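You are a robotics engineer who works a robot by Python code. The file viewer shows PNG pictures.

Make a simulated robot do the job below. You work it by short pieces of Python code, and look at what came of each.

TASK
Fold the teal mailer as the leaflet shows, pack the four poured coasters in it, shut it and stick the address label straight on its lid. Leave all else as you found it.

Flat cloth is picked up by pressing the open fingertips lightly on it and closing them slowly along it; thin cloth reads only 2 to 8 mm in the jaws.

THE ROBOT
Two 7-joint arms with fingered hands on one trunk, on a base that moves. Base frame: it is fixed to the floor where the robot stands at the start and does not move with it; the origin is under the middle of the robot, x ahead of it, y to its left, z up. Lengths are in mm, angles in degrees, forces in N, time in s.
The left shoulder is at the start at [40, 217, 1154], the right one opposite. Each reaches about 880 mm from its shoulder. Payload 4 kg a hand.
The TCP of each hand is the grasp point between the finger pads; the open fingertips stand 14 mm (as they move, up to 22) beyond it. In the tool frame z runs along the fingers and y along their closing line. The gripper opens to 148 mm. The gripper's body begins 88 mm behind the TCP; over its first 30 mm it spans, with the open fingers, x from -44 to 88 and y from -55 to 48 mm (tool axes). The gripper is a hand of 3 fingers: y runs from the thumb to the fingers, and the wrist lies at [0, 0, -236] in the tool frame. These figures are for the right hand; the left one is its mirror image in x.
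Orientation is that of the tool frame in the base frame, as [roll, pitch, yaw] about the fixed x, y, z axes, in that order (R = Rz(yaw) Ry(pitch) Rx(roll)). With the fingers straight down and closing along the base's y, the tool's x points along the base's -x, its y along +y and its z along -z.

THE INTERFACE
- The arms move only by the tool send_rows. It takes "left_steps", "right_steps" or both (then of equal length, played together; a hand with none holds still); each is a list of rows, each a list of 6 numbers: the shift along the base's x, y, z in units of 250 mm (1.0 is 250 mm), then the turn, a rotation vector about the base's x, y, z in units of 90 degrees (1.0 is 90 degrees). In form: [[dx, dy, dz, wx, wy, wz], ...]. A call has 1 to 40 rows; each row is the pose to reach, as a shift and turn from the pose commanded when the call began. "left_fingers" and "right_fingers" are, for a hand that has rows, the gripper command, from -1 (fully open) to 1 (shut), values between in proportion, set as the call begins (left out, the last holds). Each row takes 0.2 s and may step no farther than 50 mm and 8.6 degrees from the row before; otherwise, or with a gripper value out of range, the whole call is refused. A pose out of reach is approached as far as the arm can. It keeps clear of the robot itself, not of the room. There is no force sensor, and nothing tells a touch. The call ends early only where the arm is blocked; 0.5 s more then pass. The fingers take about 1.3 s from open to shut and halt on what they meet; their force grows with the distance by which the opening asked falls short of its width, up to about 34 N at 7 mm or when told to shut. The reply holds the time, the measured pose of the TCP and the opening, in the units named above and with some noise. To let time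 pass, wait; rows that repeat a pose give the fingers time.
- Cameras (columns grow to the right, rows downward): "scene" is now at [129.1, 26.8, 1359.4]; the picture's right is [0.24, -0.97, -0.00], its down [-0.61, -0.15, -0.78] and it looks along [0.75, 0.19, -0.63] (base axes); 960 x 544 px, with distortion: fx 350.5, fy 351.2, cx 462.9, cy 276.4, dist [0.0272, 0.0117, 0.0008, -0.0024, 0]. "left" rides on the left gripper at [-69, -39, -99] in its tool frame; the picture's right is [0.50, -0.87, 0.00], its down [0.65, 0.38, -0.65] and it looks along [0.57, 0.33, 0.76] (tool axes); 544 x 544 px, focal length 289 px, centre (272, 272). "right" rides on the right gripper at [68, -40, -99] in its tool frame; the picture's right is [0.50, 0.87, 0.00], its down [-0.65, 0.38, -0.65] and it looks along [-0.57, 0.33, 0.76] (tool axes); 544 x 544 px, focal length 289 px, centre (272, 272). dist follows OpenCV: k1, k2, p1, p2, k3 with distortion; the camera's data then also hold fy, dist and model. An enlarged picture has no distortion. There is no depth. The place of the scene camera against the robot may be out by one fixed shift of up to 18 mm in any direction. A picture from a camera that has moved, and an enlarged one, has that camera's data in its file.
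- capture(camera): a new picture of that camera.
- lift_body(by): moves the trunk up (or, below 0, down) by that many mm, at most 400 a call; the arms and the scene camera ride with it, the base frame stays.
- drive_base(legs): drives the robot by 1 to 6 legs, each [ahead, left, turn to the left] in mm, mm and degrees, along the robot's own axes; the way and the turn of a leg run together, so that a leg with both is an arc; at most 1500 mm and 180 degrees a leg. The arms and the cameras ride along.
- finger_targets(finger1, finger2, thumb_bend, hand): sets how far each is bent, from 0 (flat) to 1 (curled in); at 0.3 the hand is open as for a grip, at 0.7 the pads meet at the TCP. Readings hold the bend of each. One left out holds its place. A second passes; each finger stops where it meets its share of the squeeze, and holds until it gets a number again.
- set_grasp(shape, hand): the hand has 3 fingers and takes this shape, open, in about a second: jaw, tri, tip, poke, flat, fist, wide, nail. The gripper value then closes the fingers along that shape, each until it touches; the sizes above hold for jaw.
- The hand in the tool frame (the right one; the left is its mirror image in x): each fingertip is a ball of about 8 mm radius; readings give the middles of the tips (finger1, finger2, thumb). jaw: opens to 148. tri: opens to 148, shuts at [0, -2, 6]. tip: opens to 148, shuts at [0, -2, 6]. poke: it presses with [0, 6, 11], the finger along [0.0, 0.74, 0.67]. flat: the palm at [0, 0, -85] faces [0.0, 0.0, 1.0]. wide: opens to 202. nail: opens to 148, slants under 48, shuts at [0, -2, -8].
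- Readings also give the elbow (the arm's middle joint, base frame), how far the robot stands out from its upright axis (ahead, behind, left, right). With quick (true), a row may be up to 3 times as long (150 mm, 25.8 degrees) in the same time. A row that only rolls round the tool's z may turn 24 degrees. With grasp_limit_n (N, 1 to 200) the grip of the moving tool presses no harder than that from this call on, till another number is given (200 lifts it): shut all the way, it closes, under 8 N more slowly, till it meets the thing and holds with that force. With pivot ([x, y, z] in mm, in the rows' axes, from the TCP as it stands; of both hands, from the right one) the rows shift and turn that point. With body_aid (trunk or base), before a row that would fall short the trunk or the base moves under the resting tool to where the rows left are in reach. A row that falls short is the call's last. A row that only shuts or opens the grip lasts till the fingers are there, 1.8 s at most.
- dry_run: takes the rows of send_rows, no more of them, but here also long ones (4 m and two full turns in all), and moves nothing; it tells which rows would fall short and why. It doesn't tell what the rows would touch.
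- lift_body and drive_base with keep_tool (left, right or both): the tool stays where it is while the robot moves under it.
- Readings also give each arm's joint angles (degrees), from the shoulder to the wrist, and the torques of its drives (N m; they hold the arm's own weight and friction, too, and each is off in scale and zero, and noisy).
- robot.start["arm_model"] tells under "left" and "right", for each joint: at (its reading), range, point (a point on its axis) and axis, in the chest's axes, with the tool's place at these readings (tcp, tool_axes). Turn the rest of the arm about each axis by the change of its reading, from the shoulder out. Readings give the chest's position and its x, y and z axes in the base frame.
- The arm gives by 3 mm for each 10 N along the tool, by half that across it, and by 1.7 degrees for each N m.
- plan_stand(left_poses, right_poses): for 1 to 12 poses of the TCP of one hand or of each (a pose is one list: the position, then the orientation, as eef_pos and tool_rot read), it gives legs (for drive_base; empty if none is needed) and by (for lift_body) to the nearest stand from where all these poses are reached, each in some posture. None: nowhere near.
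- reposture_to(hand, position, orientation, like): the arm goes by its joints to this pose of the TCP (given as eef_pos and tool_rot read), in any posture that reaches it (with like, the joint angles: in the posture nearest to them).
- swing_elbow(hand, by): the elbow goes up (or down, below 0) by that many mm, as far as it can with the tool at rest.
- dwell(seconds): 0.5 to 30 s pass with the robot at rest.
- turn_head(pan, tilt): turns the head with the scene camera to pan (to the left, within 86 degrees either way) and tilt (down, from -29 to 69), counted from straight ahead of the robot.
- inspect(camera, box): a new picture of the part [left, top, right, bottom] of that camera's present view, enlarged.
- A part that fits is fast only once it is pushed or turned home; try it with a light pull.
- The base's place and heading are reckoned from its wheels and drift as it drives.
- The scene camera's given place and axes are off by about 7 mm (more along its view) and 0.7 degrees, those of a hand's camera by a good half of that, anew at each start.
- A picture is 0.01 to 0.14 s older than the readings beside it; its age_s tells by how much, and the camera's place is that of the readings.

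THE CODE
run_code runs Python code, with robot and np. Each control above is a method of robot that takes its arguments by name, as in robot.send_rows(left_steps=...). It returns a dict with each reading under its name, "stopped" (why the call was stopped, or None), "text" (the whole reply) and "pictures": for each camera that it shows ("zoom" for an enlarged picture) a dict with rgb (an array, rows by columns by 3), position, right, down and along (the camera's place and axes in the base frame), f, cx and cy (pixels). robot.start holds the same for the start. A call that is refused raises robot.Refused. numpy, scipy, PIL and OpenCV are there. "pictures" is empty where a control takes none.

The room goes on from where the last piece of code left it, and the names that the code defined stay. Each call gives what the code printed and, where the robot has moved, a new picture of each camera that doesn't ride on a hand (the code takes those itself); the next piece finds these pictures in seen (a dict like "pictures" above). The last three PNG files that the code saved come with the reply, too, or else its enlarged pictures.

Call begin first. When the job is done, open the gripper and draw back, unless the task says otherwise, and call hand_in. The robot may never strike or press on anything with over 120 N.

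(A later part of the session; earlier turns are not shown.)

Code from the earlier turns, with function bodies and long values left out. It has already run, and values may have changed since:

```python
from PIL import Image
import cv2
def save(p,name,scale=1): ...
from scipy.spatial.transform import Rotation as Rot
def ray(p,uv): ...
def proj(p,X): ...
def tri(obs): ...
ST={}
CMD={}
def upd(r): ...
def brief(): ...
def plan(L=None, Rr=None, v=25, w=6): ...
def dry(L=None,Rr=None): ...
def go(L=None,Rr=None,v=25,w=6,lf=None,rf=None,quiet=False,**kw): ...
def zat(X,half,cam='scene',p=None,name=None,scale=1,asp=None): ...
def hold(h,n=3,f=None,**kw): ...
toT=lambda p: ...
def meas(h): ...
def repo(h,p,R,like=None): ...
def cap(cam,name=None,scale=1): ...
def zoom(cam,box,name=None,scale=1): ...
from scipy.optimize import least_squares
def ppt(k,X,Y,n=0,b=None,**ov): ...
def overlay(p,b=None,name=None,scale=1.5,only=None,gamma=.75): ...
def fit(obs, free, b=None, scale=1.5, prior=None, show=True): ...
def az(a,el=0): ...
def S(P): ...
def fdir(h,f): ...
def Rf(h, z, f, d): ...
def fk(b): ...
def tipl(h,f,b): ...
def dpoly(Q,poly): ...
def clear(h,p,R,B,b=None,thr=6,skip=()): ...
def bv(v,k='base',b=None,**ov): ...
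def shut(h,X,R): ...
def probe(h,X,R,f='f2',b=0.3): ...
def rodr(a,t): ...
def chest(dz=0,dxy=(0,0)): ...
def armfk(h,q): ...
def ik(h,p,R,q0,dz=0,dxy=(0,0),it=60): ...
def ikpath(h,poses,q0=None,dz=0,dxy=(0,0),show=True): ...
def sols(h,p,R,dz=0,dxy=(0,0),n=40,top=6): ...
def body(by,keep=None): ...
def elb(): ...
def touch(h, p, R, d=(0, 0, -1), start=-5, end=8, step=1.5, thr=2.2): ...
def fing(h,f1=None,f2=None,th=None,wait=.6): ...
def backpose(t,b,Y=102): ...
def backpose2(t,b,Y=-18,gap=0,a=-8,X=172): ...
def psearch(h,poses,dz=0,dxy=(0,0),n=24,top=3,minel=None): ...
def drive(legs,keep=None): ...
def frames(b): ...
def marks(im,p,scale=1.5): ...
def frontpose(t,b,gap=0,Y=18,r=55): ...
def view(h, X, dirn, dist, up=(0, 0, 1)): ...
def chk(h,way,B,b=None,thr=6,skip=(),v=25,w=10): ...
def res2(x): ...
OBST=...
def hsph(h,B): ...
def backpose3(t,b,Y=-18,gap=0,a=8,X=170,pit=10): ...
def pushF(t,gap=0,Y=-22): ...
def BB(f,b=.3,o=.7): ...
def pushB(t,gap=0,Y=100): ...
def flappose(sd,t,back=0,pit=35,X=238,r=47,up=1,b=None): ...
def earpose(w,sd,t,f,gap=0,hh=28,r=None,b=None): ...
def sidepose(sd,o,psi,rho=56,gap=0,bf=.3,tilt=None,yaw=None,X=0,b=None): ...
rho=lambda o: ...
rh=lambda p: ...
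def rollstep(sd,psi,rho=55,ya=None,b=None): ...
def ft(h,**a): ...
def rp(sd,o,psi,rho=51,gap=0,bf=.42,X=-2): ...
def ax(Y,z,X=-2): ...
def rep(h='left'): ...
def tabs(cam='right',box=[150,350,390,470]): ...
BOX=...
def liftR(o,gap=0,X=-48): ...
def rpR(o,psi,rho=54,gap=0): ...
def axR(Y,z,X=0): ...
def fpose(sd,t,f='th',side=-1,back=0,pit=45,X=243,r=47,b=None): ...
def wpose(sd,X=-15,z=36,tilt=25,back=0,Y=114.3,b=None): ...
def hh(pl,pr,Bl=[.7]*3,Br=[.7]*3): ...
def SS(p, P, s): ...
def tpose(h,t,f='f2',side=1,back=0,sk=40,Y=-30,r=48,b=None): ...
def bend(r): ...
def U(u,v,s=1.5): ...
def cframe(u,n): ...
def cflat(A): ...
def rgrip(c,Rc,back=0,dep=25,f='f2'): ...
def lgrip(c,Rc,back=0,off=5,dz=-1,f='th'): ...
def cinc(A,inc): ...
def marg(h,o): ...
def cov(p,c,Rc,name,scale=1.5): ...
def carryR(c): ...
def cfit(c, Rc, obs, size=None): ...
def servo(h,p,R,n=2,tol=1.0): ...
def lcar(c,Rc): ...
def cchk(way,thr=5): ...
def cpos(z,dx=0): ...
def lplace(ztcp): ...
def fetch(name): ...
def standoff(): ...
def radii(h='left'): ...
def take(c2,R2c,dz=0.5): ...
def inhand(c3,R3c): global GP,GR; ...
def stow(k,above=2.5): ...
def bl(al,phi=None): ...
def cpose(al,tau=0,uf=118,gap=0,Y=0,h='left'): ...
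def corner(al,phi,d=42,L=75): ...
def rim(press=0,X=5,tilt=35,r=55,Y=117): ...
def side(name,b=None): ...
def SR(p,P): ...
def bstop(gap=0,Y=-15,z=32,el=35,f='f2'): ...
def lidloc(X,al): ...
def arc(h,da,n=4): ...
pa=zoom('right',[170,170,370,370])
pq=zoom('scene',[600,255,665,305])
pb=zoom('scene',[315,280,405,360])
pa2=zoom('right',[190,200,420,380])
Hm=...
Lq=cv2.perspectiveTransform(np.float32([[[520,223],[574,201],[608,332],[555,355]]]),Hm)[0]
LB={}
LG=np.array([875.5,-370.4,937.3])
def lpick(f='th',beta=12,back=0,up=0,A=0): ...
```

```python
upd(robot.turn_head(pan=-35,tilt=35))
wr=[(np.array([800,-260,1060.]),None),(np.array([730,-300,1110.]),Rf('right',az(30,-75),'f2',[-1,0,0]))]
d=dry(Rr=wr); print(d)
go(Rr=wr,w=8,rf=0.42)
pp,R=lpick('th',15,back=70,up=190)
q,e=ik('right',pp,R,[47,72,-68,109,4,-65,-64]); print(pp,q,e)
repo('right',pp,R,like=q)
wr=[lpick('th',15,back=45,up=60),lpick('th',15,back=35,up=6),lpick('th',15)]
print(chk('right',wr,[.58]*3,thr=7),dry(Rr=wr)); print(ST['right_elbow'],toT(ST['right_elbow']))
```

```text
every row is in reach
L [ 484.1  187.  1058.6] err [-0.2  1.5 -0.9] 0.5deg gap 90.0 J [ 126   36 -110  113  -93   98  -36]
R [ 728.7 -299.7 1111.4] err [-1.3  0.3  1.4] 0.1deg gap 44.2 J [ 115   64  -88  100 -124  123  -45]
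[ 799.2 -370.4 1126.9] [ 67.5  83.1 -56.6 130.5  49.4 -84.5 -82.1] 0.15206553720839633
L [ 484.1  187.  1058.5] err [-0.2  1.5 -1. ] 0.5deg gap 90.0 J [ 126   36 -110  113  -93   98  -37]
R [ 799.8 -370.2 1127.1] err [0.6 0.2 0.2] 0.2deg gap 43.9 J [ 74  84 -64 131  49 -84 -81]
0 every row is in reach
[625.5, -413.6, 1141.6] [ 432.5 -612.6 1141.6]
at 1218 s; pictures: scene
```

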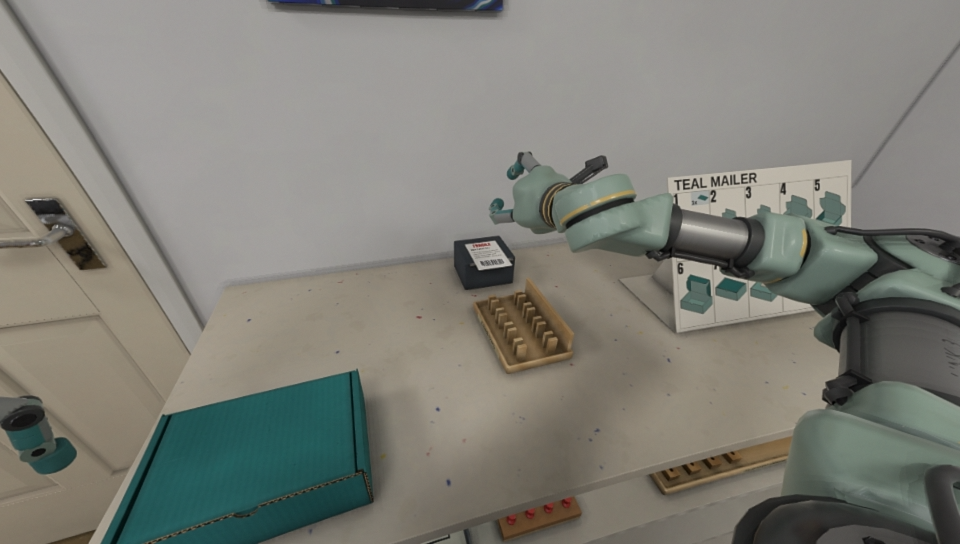

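```python
go(Rr=wr[:1],v=20,rf=0.5); go(Rr=wr[1:2],v=10); servo('right',*wr[1])
LQ=np.array([LB[k] for k in ('FL','FR','BR','BL')])
def lov(p,Q,name,scale=1.5,extra=()):
    im=np.array(Image.fromarray(p['rgb']).resize((int(p['rgb'].shape[1]*scale),int(p['rgb'].shape[0]*scale)),Image.LANCZOS))
    for q,col in [(Q,(255,0,0))]+list(extra):
        uv=(proj(p,np.array(q))+.5)*scale-.5
        cv2.polylines(im,[np.round(uv*16).astype(np.int32)],True,col,1,cv2.LINE_AA,4)
    Image.fromarray(im).save(name)
pr=cap('right'); lov(pr,LQ,'r.png')
ps=zoom('scene',[420,220,620,380]); lov(ps,LQ,'s1.png',1)
print(toT(ST['right_elbow']))
```

```text
L [ 484.1  186.9 1058.6] err [-0.2  1.4 -0.9] 0.5deg gap 90.0 J [ 126   36 -110  113  -93   98  -37]
R [ 824.  -370.6  997.3] err [-0.2 -0.2  0.4] 0.2deg gap 36.5 J [ 58  81 -72 124  20 -73 -67]
L [ 484.1  187.  1058.5] err [-0.2  1.5 -1. ] 0.5deg gap 90.0 J [ 126   36 -110  113  -93   98  -37]
R [ 832.5 -369.8  944. ] err [-1.6  0.6  1.1] 0.2deg gap 36.5 J [ 52  78 -74 119  10 -71 -61]
right servo err [-0.6 -0.2  0.2]
[ 453.5 -592.4 1087.3]
at 1223 s; pictures: scene, r.png, s1.png
```

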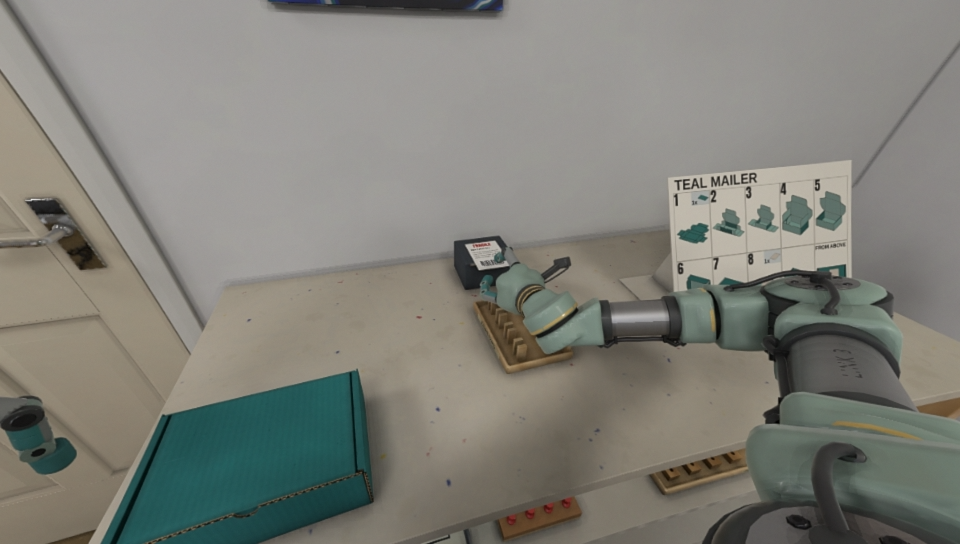

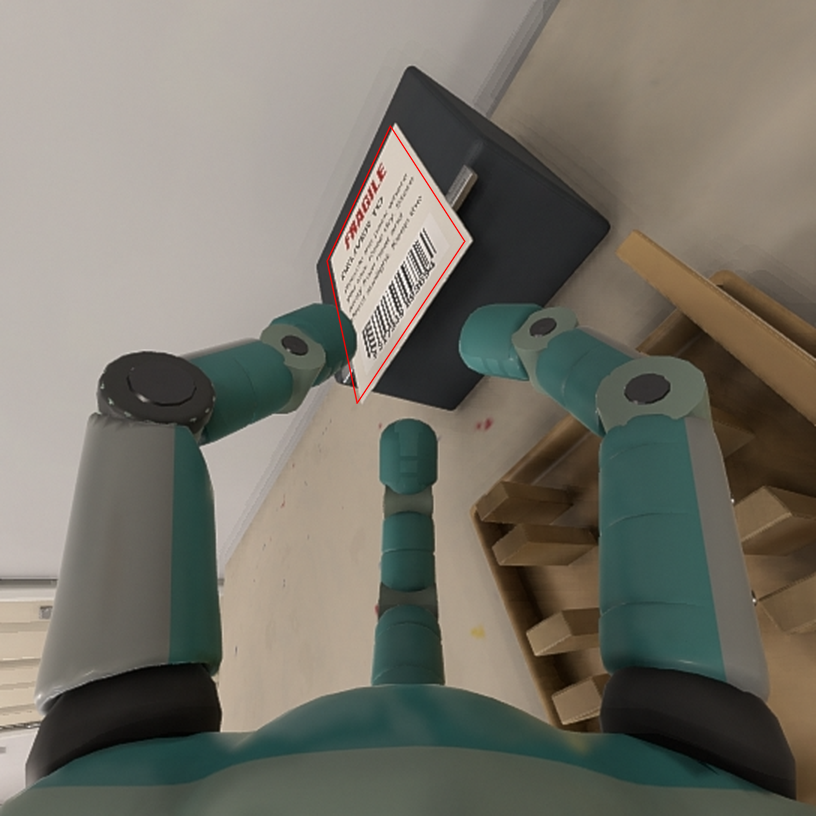

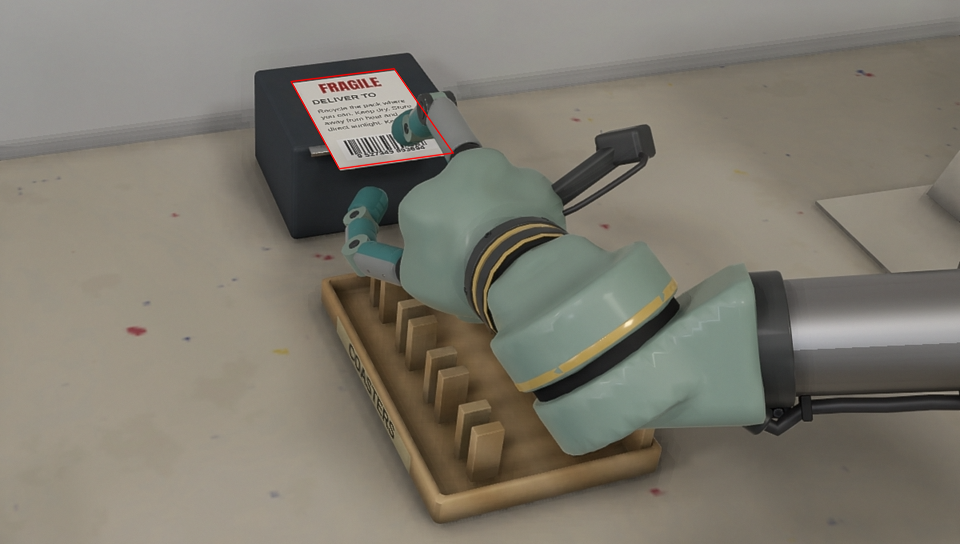

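```python
LG=np.array([875.5,-371,936.6])
off=CMD['right'][0]-wr[1][0]
a_=lpick('th',15,back=28); b_=lpick('th',15)
go(Rr=[(a_[0]+off,CMD['right'][1]),(b_[0]+off,CMD['right'][1])],v=6); servo('right',*b_)
pr=cap('right'); lov(pr,LQ,'r.png')
hold('right',8,f=1,grasp_limit_n=20); brief(); print(ST['right_fingertips'])
pr=cap('right'); lov(pr,LQ,'r2.png')
ps=zoom('scene',[440,225,560,315]); lov(ps,LQ,'s1.png',1)
```

```text
L [ 484.2  187.1 1058.5] err [-0.1  1.6 -1. ] 0.4deg gap 90.0 J [ 126   36 -110  113  -93   98  -37]
R [ 870.7 -370.9  936.8] err [1.3 0.2 0.5] 0.2deg gap 36.5 J [ 54  74 -74 110  10 -65 -65]
right servo err [ 0.6  0.1 -1.3]
L [ 484.1  187.1 1058.5] err [-0.2  1.6 -1. ] 0.5deg gap 90.0 J [ 126   36 -110  113  -93   98  -37]
R [ 869.8 -370.7  935.1] err [0.2 0.3 0.1] 0.2deg gap 0.2 J [ 53  74 -74 110  10 -65 -64]
[[4.6, 3.4, 6.0], [-4.9, 3.2, 5.5], [-0.2, -7.5, 5.0]]
at 1229 s; pictures: scene, r.png, r2.png, s1.png
```

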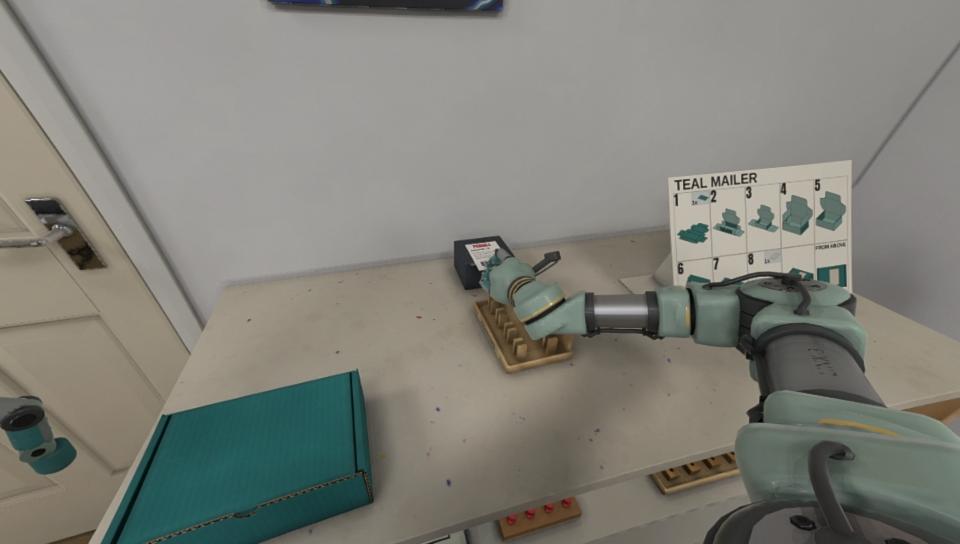

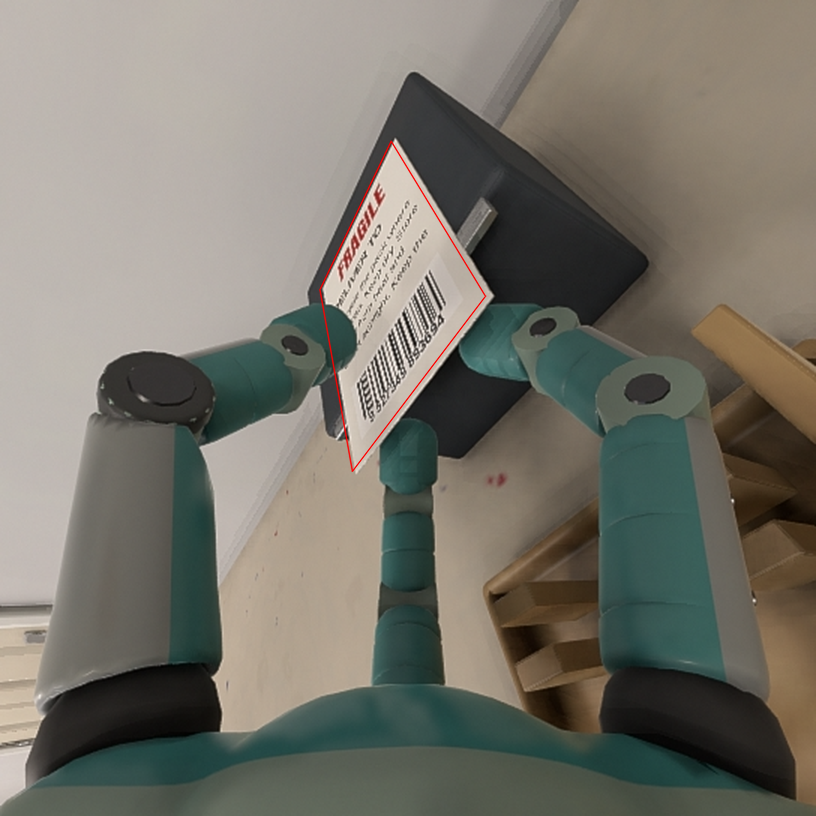

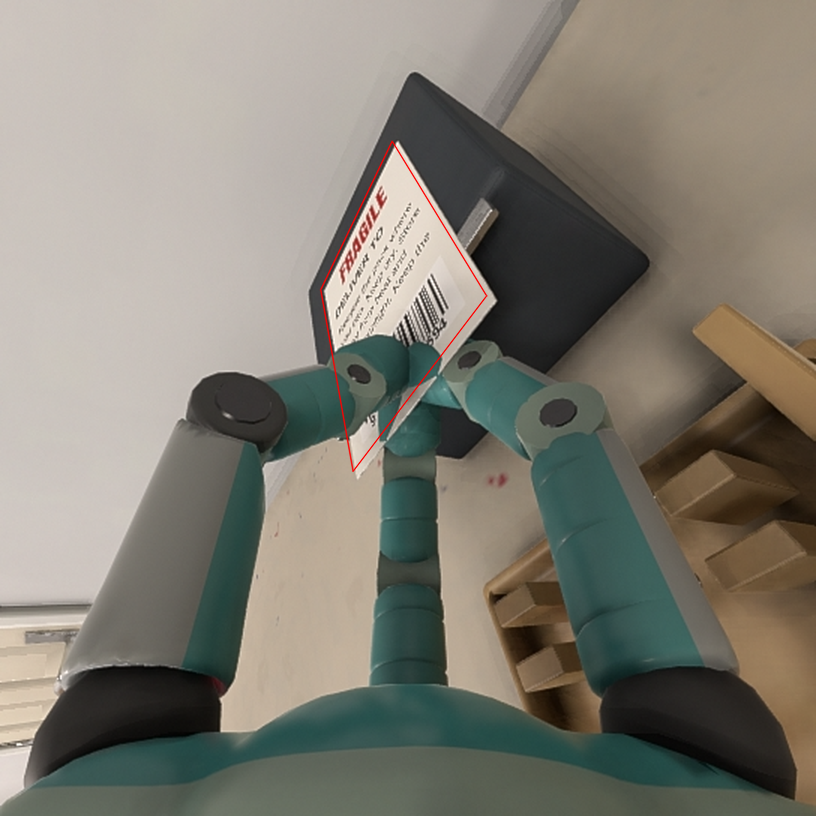

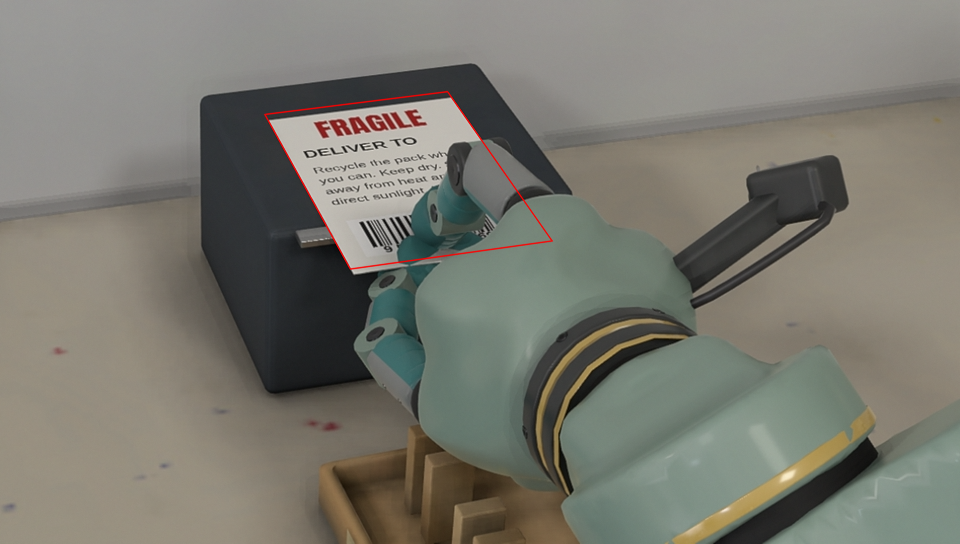

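```python
p,R=CMD['right']
go(Rr=[(p+[-4,0,12],R)],v=3,quiet=True)
pr=cap('right'); lov(pr,LQ,'r.png')
go(Rr=[(p+[-15,0,55],R)],v=7); print(ST['right_fingertips'])
pr=cap('right'); lov(pr,LQ,'r2.png')
ps=zoom('scene',[440,205,570,305]); lov(ps,LQ,'s1.png',1)
```

```text
L [ 484.   187.1 1058.5] err [-0.3  1.6 -1. ] 0.4deg gap 90.0 J [ 126   36 -110  113  -93   98  -37]
R [ 855.8 -369.5  990.2] err [1.2 1.4 0.2] 0.3deg gap 0.3 J [ 58  78 -71 117  20 -69 -70]
[[4.6, 2.5, 5.9], [-4.9, 3.2, 5.5], [-0.2, -7.5, 5.0]]
at 1232 s; pictures: scene, r.png, r2.png, s1.png
```

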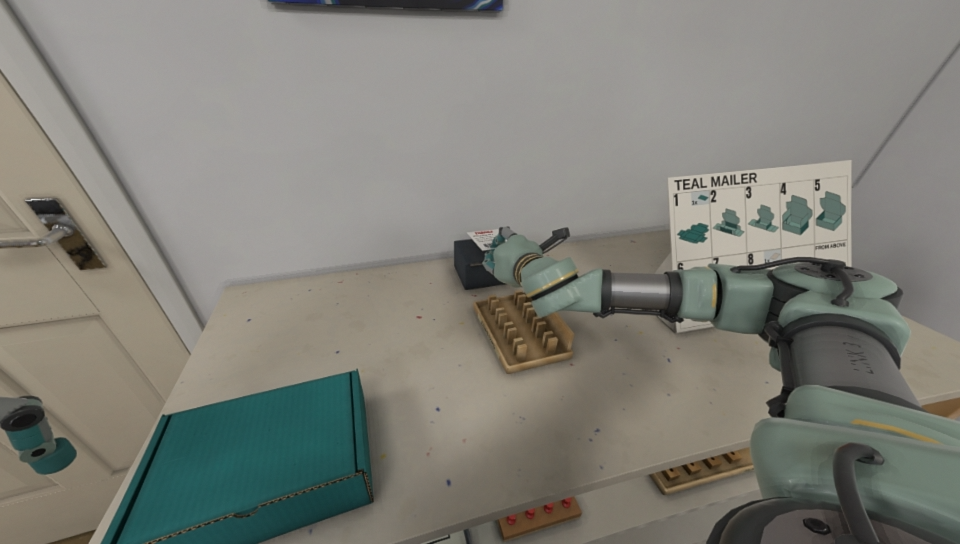

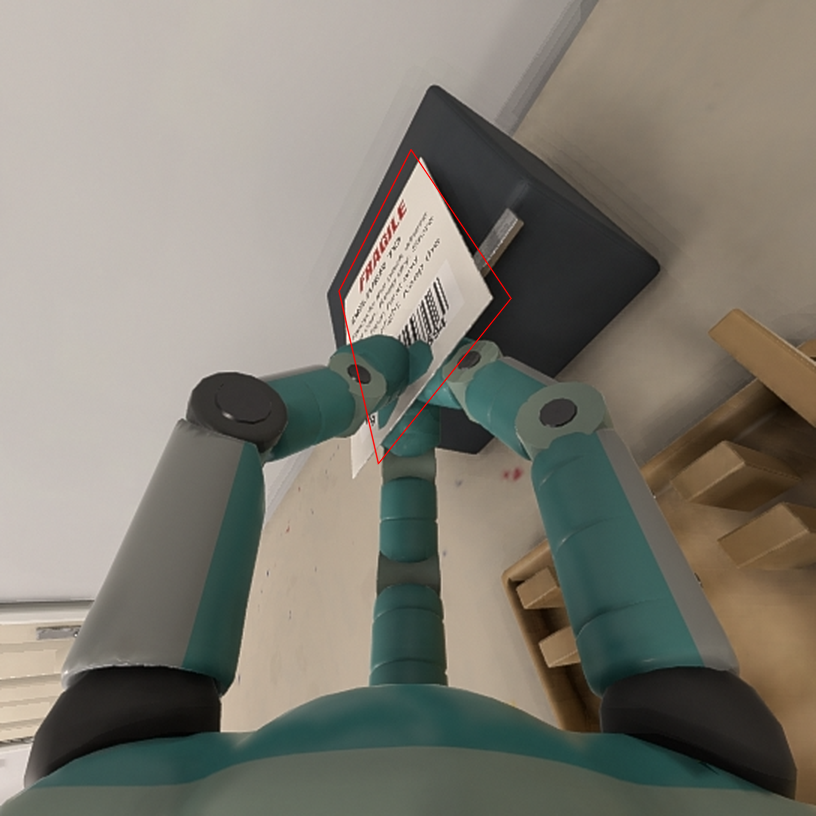

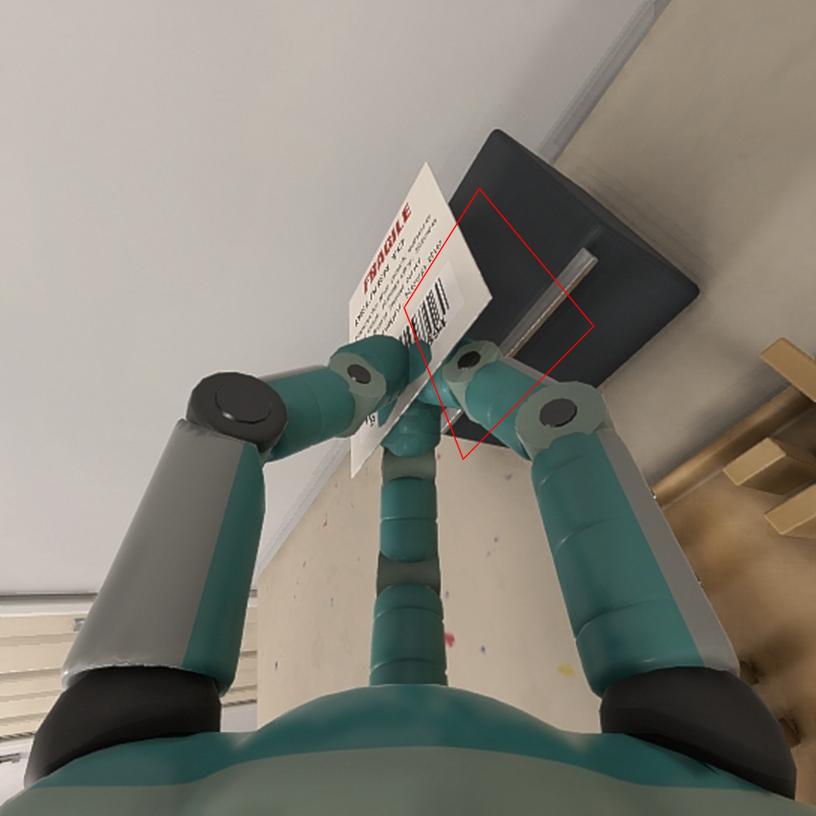

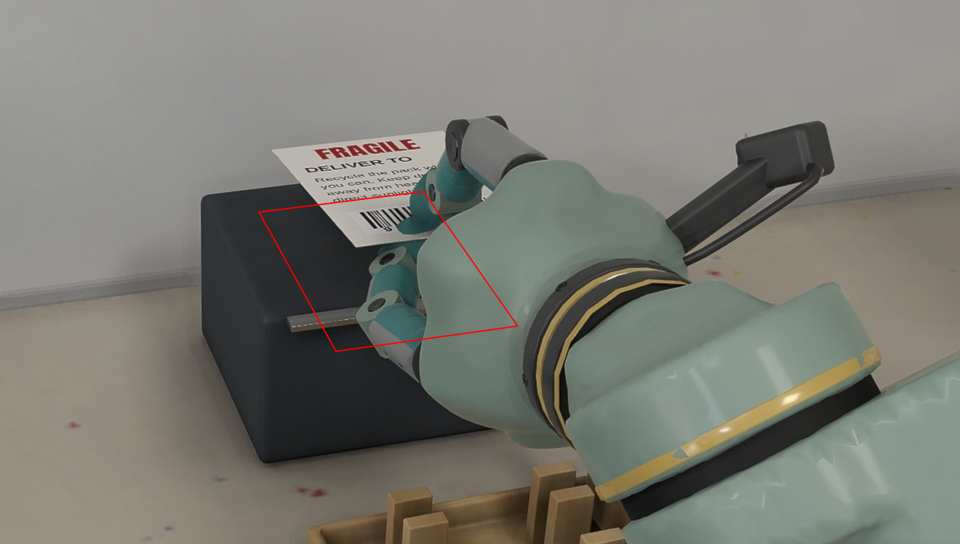

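```python
LK=dict(FL=(-57,38),FR=(-57,-38),BR=(57,-38),BL=(57,38)); LKA=np.array([[*LK[k],0] for k in ('FL','FR','BR','BL')],float)
def lfit(c,Rl,obs,flat=None):
    def mk(x): return c+x[:3],Rl*Rot.from_rotvec(np.radians(x[3:6]))
    def r(x):
        cc,RR=mk(x); o=[]
        for p,s,k,u,v in obs:
            X=cc+RR.apply([*LK[k],0]); o_,d=ray(p,U(u,v,s)); e=(X-o_)-d*((X-o_)@d); o+=list(e*(.4 if p['rgb'].shape[1]==960 else 1))
        return np.r_[o,x*.005]
    s=least_squares(r,np.zeros(6)); cc,RR=mk(s.x)
    print('c',cc,'ypr',np.round(RR.as_euler('ZYX',degrees=True),1),'res',np.round(np.linalg.norm(s.fun[:3*len(obs)].reshape(-1,3),axis=1),1))
    return cc,RR
lc,lR=lfit(np.array([905,-370,985.]),Rot.from_euler('y',10,degrees=True),[(pr,1.5,'BR',426,162),(pr,1.5,'FR',492,297),(pr,1.5,'FL',353,477),(pr,1.5,'BL',349,302),(ps,1,'BL',272,150),(ps,1,'FL',357,247)])
m=meas('right'); LP=m[1].inv().apply(lc-m[0]); LR=m[1].inv()*lR; print(LP,np.round(LR.as_matrix(),3))
p,R=CMD['right']; go(Rr=[(p+[-20,0,70],R)],v=12,quiet=True)
xy=toT([*ST['robot x, y, heading'][:2],0]); hd=ST['robot x, y, heading'][2]-21.3
d=Rot.from_euler('z',-hd,degrees=True).apply(np.array([30,40,0.])-xy)
drive([[float(d[0]),float(d[1]),0],[0,0,float(-hd)]])
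upd(robot.turn_head(pan=0,tilt=40))
```

```text
c [ 903.5 -371.6  984.4] ypr [0.1 8.2 0.9] res [0.  0.2 0.2 0.1 0.3 0.3]
[ 1.9 -6.8 47.6] [[-0.  -1.   0. ]
 [-0.1 -0.  -1. ]
 [ 1.  -0.  -0.1]]
None [] [32.6 35.9  0. ] 0.5
L [ 456.4  195.6 1059. ] err [0. 0. 0.] 0.0deg gap 90.0 J [ 126   36 -110  112  -93   98  -37]
R [ 599.7 -447.8 1059.6] err [0. 0. 0.] 0.0deg gap 0.3 J [ 64  81 -66 124  34 -75 -77]
at 1239 s; pictures: scene
```

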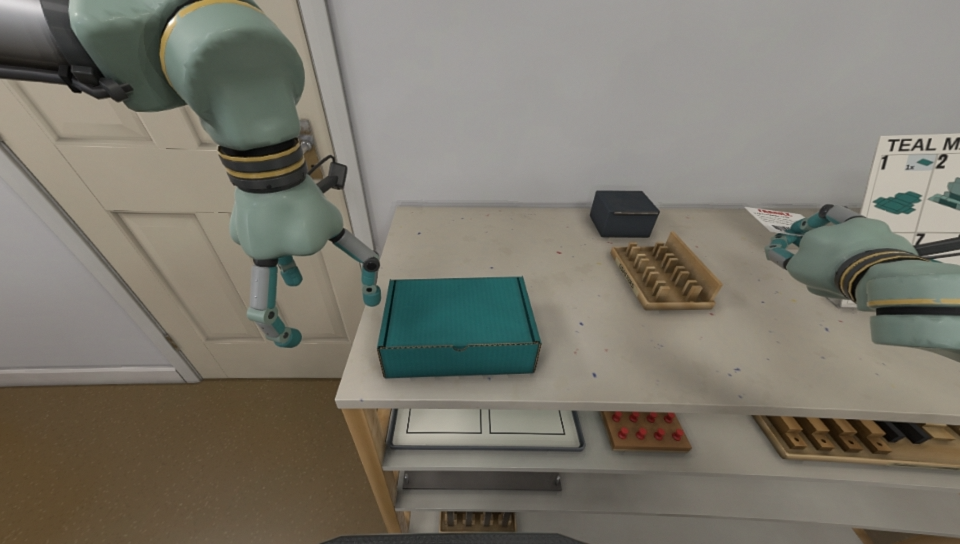

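```python
R_=Rf('left',[0,0,-1],'f2',[0,-1,0])
wl=[(np.array([560,130,1060.]),R_)]
print(dry(L=wl)); go(L=wl,w=8,lf=-1); hold('left',2)
pl=cap('left'); overlay(pl,name='l.png',only=['lid','sL','sR','F'])
ps=zoom('scene',[360,260,560,390]); overlay(ps,name='s1.png',scale=1,only=['lid','sL','sR','F']); save(ps,'s2.png')
```

```text
every row is in reach
L [ 558.4  130.8 1058.8] err [-1.6  0.8 -1.2] 0.6deg gap 147.3 J [ 118   20 -109   83  -95  103   55]
R [ 599.6 -447.7 1059.7] err [-0.1  0.1  0.1] 0.0deg gap 0.3 J [ 64  81 -66 124  34 -75 -77]
at 1244 s; pictures: scene, l.png, s1.png, s2.png
```

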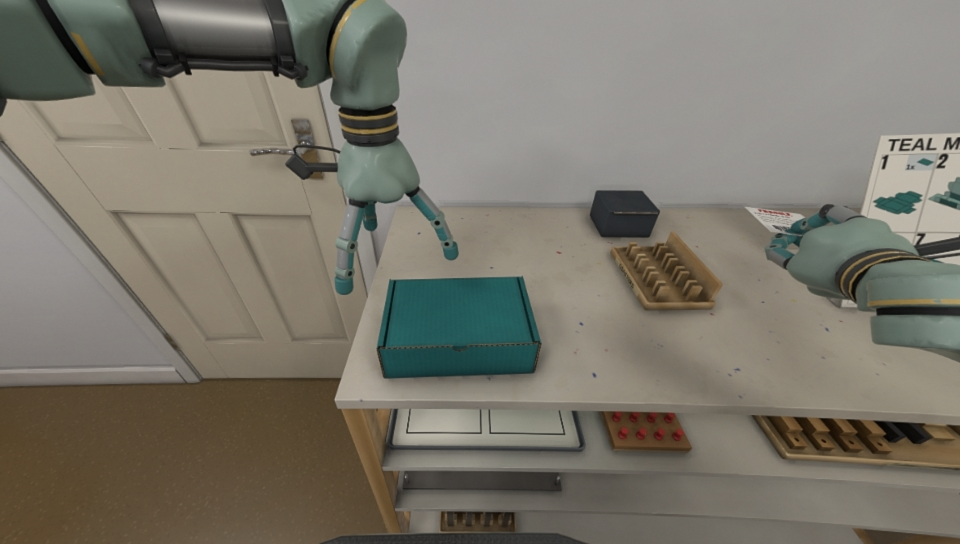

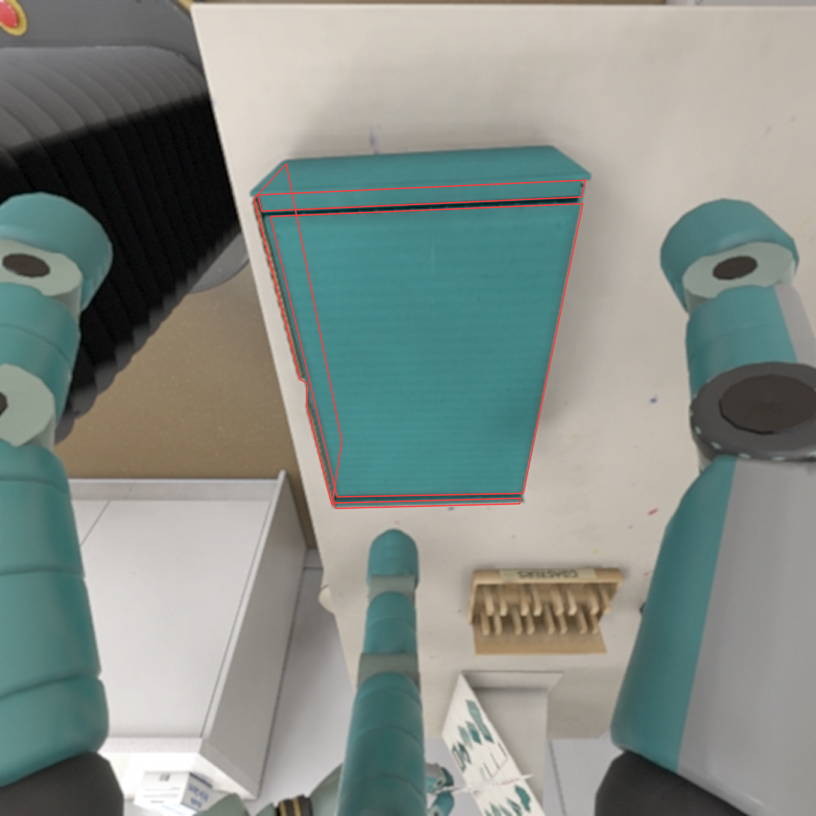

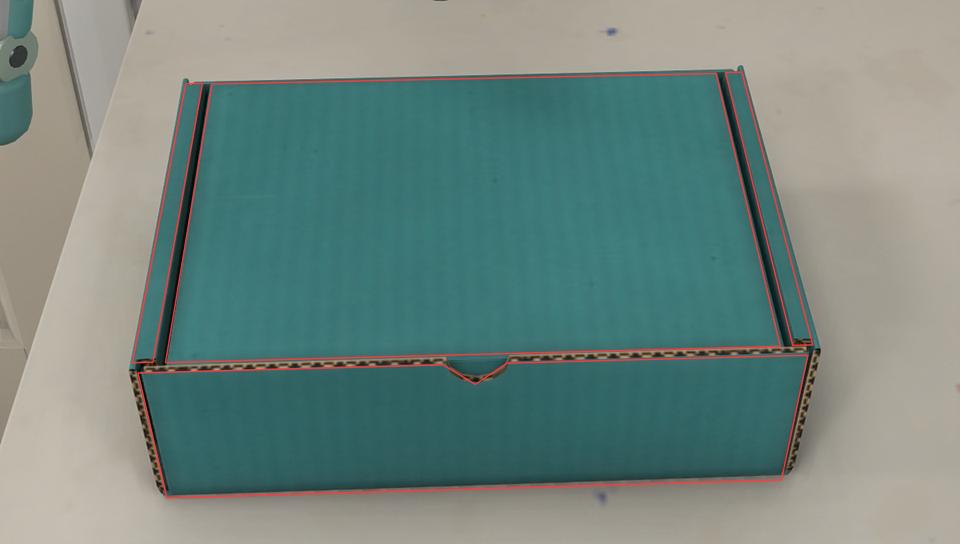

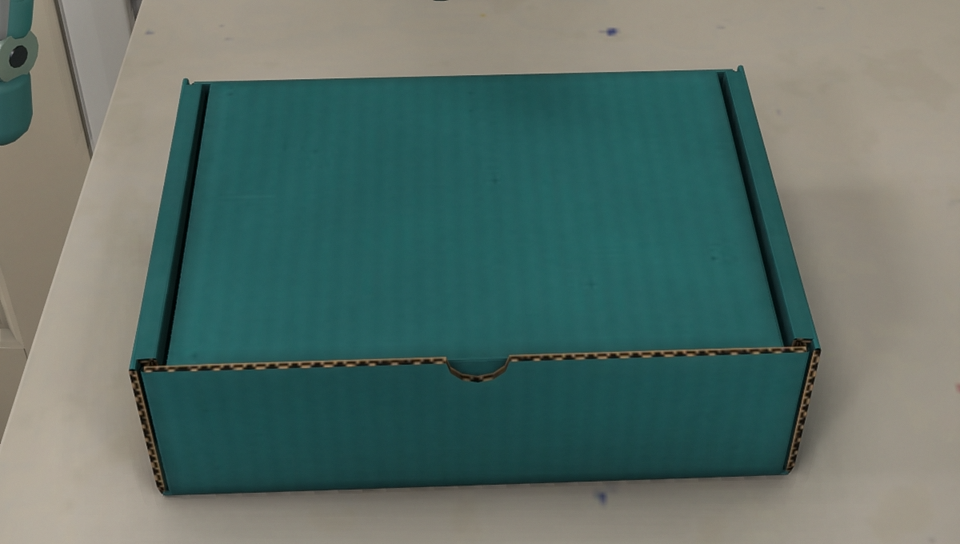

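```python
LY=-20.
def lidtop(X,Y,h=0): return ppt('lid',148.4+(76.1-X),Y,-(1.4+h))
print(lidtop(57,LY),lidtop(-57,LY))
def labpose(th,h=0,back=0):
    Rl=Rot.from_euler('ZY',[BOX['yaw'],th],degrees=True); far=lidtop(57,LY,h)+bv([-back,0,0]); c=far-Rl.apply([57,0,0])
    R=Rl*LR.inv(); return c-R.apply(LP),R
def labQ(p,R): return p+R.apply(LP+LR.apply(LKA))
def pin(X,h=0,r=24,tau=12,Y=None):
    t=np.radians(tau); R=Rf('left',bv([np.sin(t),0,-np.cos(t)]),'th',bv([1,0,0]))
    return lidtop(X,LY if Y is None else Y,7.5+h)-R.apply(np.array([0,0,6.])-0.5*r*fdir('left','th')),R
for th in (14,17,20):
    print(th,labpose(th)[0],clear('right',*labpose(th),[.7]*3,thr=25),'|',clear('right',*labpose(th),[.62]*3,thr=12),'|',clear('right',*labpose(th,back=30),[.62]*3,thr=12),hh(pin(50),labpose(th),[.6]*3,[.62]*3))
wr=[(np.array([570,-230,1060.]),labpose(10)[1]),labpose(17,60),labpose(17,0),labpose(17,0,back=30),labpose(17,20,back=45)]
print(dry(Rr=wr)); o=ikpath('right',plan(Rr=wr,v=60,w=20)['right'],show=False); print(np.round(o[-3][0]),marg('right',o))
wl=[pin(50,90),pin(50,0),pin(-45,0)]
print(dry(L=wl),clear('left',*pin(50),[bend(24),bend(24),bend(40)],thr=10))
```

```text
[631.   20.6 937.9] [517.   16.2 937. ]
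14 [528.8  18.9 962.3] F/f1p:18 F/f1m:9 F/f1d:19 F/f2p:18 F/f2m:9 F/f2d:21 lid/f1p:23 lid/f1m:11 lid/f1d:11 lid/f1T:12 lid/f2p:22 lid/f2m:10 lid/f2d:11 lid/f2T:12 lid/thT:25 tuck/f1p:23 tuck/f1m:12 tuck/f1d:18 tuck/f2p:22 tuck/f2m:11 tuck/f2d:18 | F/f1m:6 F/f2m:5 lid/f1m:6 lid/f1d:5 lid/f1T:6 lid/f2m:5 lid/f2d:5 lid/f2T:5 tuck/f1m:7 tuck/f1d:12 tuck/f2m:7 tuck/f2d:11 | F/f1d:5 F/f1T:5 F/f2d:5 F/f2T:7 lid/f1d:9 lid/f1T:6 lid/f2d:8 lid/f2T:6 tuck/f1d:9 tuck/f1T:7 tuck/f2d:9 tuck/f2T:7 (45, 'palm', 'thm')
17 [530.2  18.9 967.6] F/f1p:24 F/f1m:16 F/f1d:24 F/f2p:23 F/f2m:15 lid/f1m:17 lid/f1d:17 lid/f1T:17 lid/f2m:16 lid/f2d:17 lid/f2T:17 tuck/f1m:19 tuck/f1d:24 tuck/f2m:18 tuck/f2d:23 | F/f2m:12 lid/f1d:11 lid/f1T:11 lid/f2m:11 lid/f2d:10 lid/f2T:10 | F/f1d:10 F/f1T:10 F/f2d:10 F/f2T:11 lid/f1T:11 lid/f2T:11 tuck/f2T:12 (39, 'palm', 'thm')
20 [531.9  19.  972.8] F/f1m:23 F/f2m:22 lid/f1m:23 lid/f1d:23 lid/f1T:23 lid/f2m:23 lid/f2d:22 lid/f2T:22 tuck/f2m:25 |  |  (33, 'palm', 'thm')
right hand would fall short: row 2 (row 2: joint 4 at its end (1 is at the shoulder); short by 223.0 mm and 6.0 degrees; another posture of the arm reaches the last pose; with body_aid the robot looks for a place from which the rows are in reach)
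[  76.   15.  -95.  133.   77. -157.  -14.] -14
every row is in reach lid/f1d:7 lid/f1T:2 lid/f2d:7 lid/f2T:2
at 1244 s; pictures: scene
```

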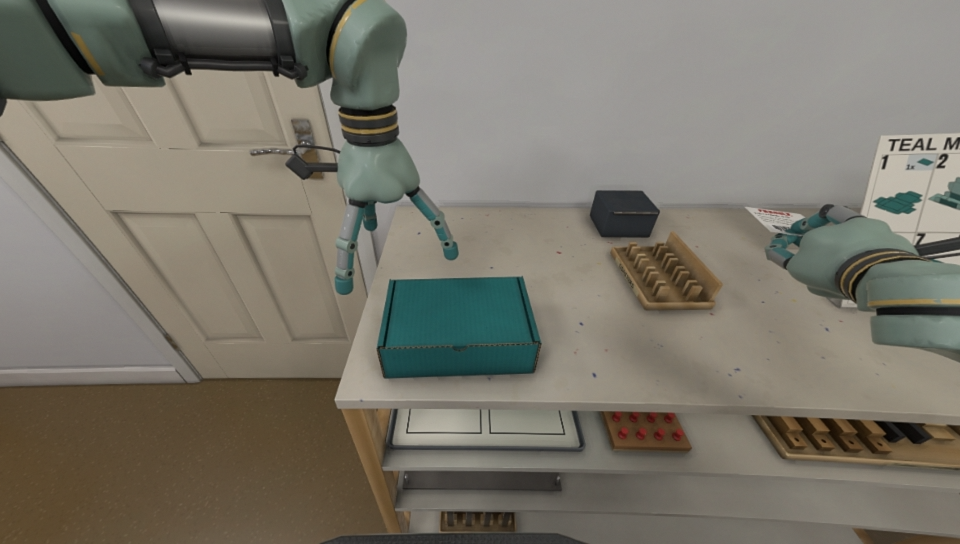

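```python
def basepose():
    v=ST['robot x, y, heading']; t=toT([v[0],v[1],0]); return t[0],t[1],v[2]-21.3
def equiv(poses,x,y,hd):
    x0,y0,h0=basepose(); dR=Rot.from_euler('z',h0-hd,degrees=True)
    return [(np.array([x0,y0,0])+dR.apply(p-np.array([x,y,0])),dR*R) for p,R in poses]
PR=[labpose(17,60),labpose(17,0),labpose(17,15,back=45)]; PLf=[pin(50,70),pin(50,0),pin(-45,0)]
res=[]
import time; t0_=time.time()
for x,y,hd in [(-40,40,0),(-60,80,-15),(-20,100,-25),(-80,120,-25),(-40,160,-35),(-100,40,-15),(-60,0,-10),(-120,100,-35)]:
  for dz in (0,120):
    oR=ikpath('right',equiv(PR,x,y,hd),q0=[60,50,-70,120,40,-100,-60],dz=dz,show=False)
    oL=ikpath('left',equiv(PLf,x,y,hd),q0=[105,10,-100,80,-110,95,45],dz=dz,show=False)
    print((x,y,hd,dz),'R',marg('right',oR),np.round(oR[1][0]).astype(int),'L',marg('left',oL),np.round(oL[1][0]).astype(int))
```

```text
(-40, 40, 0, 0) R 14 [  64   17  -78  121   48 -128  -57] L 12 [  98   -8 -106   34 -107   94   15]
(-40, 40, 0, 120) R 24 [  56   19  -88  111   26 -110  -58] L 13 [  86   -9 -106   30 -111   83   19]
(-60, 80, -15, 0) R 25 [  69    9  -82  109   39 -103  -73] L 31 [ 100   10 -107   49 -110   93   28]
(-60, 80, -15, 120) R 32 [ 61   9 -92  99  21 -89 -69] L 32 [  88    9 -106   47 -114   82   33]
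(-20, 100, -25, 0) R 22 [  69    4  -84  111   39 -101  -75] L 39 [ 103   28 -108   76 -115   94   47]
(-20, 100, -25, 120) R 27 [ 61   4 -96 101  20 -87 -71] L 36 [  91   27 -108   74 -120   83   54]
(-80, 120, -25, 0) R 26 [ 72   3 -84  98  36 -85 -83] L 37 [ 100   18 -108   50 -111   94   30]
(-80, 120, -25, 120) R 26 [ 64   3 -94  89  18 -73 -78] L 38 [  88   17 -107   48 -114   82   36]
(-40, 160, -35, 0) R 24 [ 72   1 -85 101  35 -81 -88] L 37 [ 104   32 -109   73 -116   95   48]
(-40, 160, -35, 120) R 24 [ 64   1 -96  92  17 -68 -81] L 37 [  91   32 -108   71 -120   83   55]
(-100, 40, -15, 0) R 24 [ 72   1 -84  95  37 -95 -75] L 25 [  98    9 -108   35 -107   93   14]
(-100, 40, -15, 120) R 24 [ 63   1 -93  86  21 -83 -71] L 29 [  86    8 -106   31 -110   82   19]
(-60, 0, -10, 0) R 23 [  69    2  -83  104   42 -113  -65] L 35 [ 100   14 -107   55 -110   92   24]
(-60, 0, -10, 120) R 25 [ 61   2 -93  94  24 -98 -63] L 36 [  88   14 -106   52 -114   81   30]
(-120, 100, -35, 0) R 9 [ 76 -14 -88  76  34 -68 -91] L 35 [ 102   34 -110   55 -112   93   29]
(-120, 100, -35, 120) R 7 [ 67 -16 -99  65  17 -55 -83] L 37 [  89   34 -108   53 -113   81   35]
at 1244 s; pictures: none, as the robot has not moved
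```

```python
body(100)
x0,y0,h0=basepose()
d=Rot.from_euler('z',-h0,degrees=True).apply(np.array([-55-x0,90-y0,0.]))
drive([[float(d[0]),float(d[1]),0],[0,0,float(-20-h0)]])
upd(robot.turn_head(pan=14,tilt=42))
wl=[(np.array([565,170,1075.]),R_)]
print(dry(L=wl)); go(L=wl,w=8); hold('left',2)
pl=cap('left'); overlay(pl,name='l.png',only=['lid','sL','sR','F'])
ps=zat(lidtop(0,0),55); overlay(ps,name='s1.png',scale=1,only=['lid','sL','sR','F'])
wr=[(np.array([520,-230,1100.]),labpose(12)[1]),labpose(17,70),labpose(17,0),labpose(17,0,back=30),labpose(17,20,back=45)]
print(dry(Rr=wr)); o=ikpath('right',plan(Rr=wr,v=60,w=20)['right'],show=False); print(np.round(o[-3][0]),marg('right',o))
```

```text
None [] [-416.0, 89.0]
L [ 558.3  130.4 1159.3] err [0. 0. 0.] 0.0deg gap 147.3 J [ 119   19 -110   84  -94  102   56]
R [ 599.1 -448.3 1159.2] err [0. 0. 0.] 0.0deg gap 0.3 J [ 64  81 -66 124  34 -75 -77]
None [] [-57.9  87.4   0. ] -19.7
L [ 473.6   -6.4 1160. ] err [0. 0. 0.] 0.0deg gap 147.3 J [ 119   19 -110   84  -94  103   56]
R [ 309.2 -562.4 1160.6] err [0. 0. 0.] 0.0deg gap 0.3 J [ 64  81 -66 124  34 -75 -77]
every row is in reach
L [ 565.3  168.6 1074.4] err [ 0.3 -1.4 -0.6] 0.1deg gap 147.3 J [ 113   40 -117   85 -101   96   59]
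R [ 309.4 -562.6 1160.8] err [ 0.2 -0.2  0.2] 0.1deg gap 0.3 J [ 64  82 -66 124  34 -75 -77]
every row is in reach
[ 57.   6. -85. 100.  21. -87. -80.] 17
at 1253 s; pictures: scene, l.png, s1.png
```

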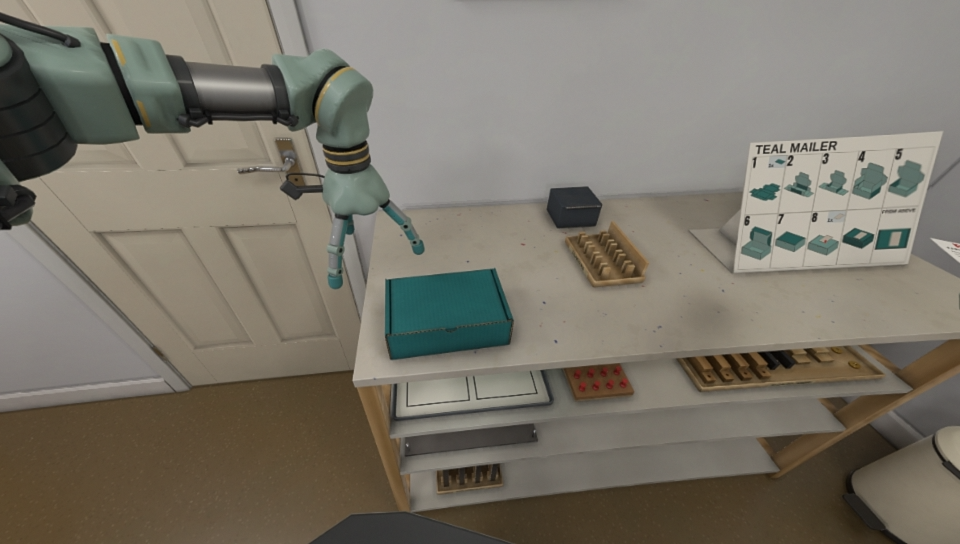

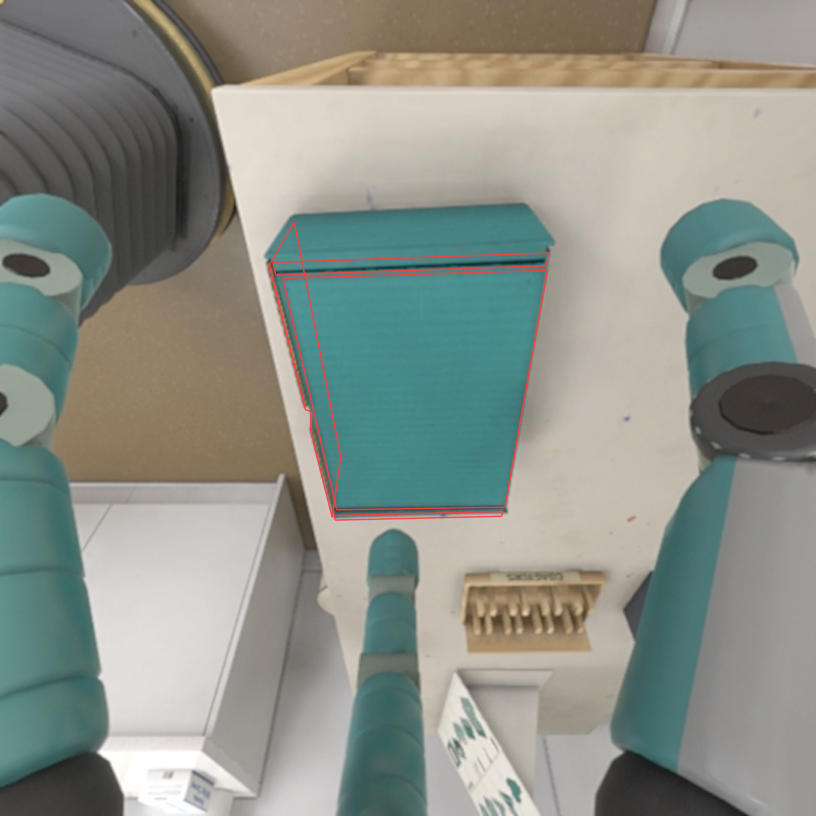

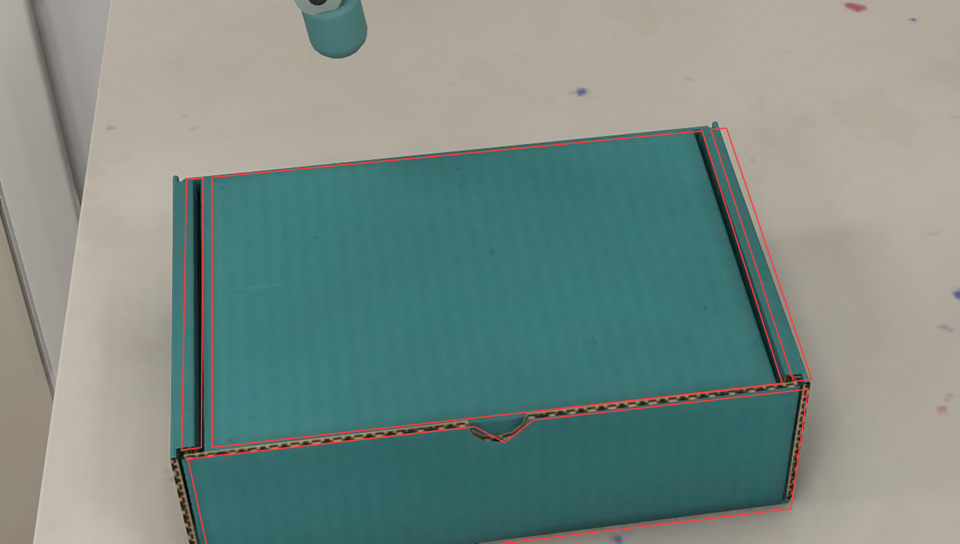

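```python
obs=SS(ps,[('lid',148.4,107.3,201,179),('lid',148.4,-107.3,697,130),('lid',296.4,107.3,203,449),('lid',296.4,-107.3,776,382),('F',-138.4,0,498,439)],1)+SS(pl,[('lid',148.4,107.3,546,265),('lid',148.4,-107.3,507,507),('lid',296.4,107.3,284,273),('lid',296.4,-107.3,339,508)],1.5)
b=fit(obs,['x','y','yaw']); BOX.update(b)
wl=[(np.array([590,230,1075.]),R_)]; go(L=wl,quiet=True)
wr=[(np.array([520,-230,1100.]),labpose(12)[1]),labpose(16,75),labpose(16,40)]
n=chk('right',wr,[.7]*3,thr=15); d=dry(Rr=wr); print(n,d,hh(CMD['left'],wr[-1],[.3]*3))
if n==0 and 'every' in d: go(Rr=wr,v=22,w=5)
servo('right',*labpose(16,40))
TQ=np.array([lidtop(x,LY+y) for x,y,z in LKA])
Q=labQ(*meas('right'))
pl=cap('left'); lov(pl,Q,'l.png',extra=[(TQ,(255,255,0))])
pr=cap('right'); lov(pr,Q,'r.png',extra=[(TQ,(255,255,0))])
ps=zat(lidtop(0,0,15),60); lov(ps,Q,'s1.png',1,extra=[(TQ,(255,255,0))])
```

```text
{'x': 573.5, 'y': 41.3, 'yaw': 2.5} res [4 5 3 2 5 2 3 3 2]
0 every row is in reach (130, 'f2T', 'thm')
L [ 588.5  230.1 1073.1] err [-1.5  0.1 -1.9] 0.2deg gap 147.3 J [ 114   45 -120   81 -102   98   50]
R [ 529.    21.2 1007.4] err [-0.7 -0.4  1.6] 0.3deg gap 0.3 J [ 58   6 -82 104  24 -93 -81]
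right servo err [ 0.4  0.  -0.4]
at 1264 s; pictures: scene, l.png, r.png, s1.png
```

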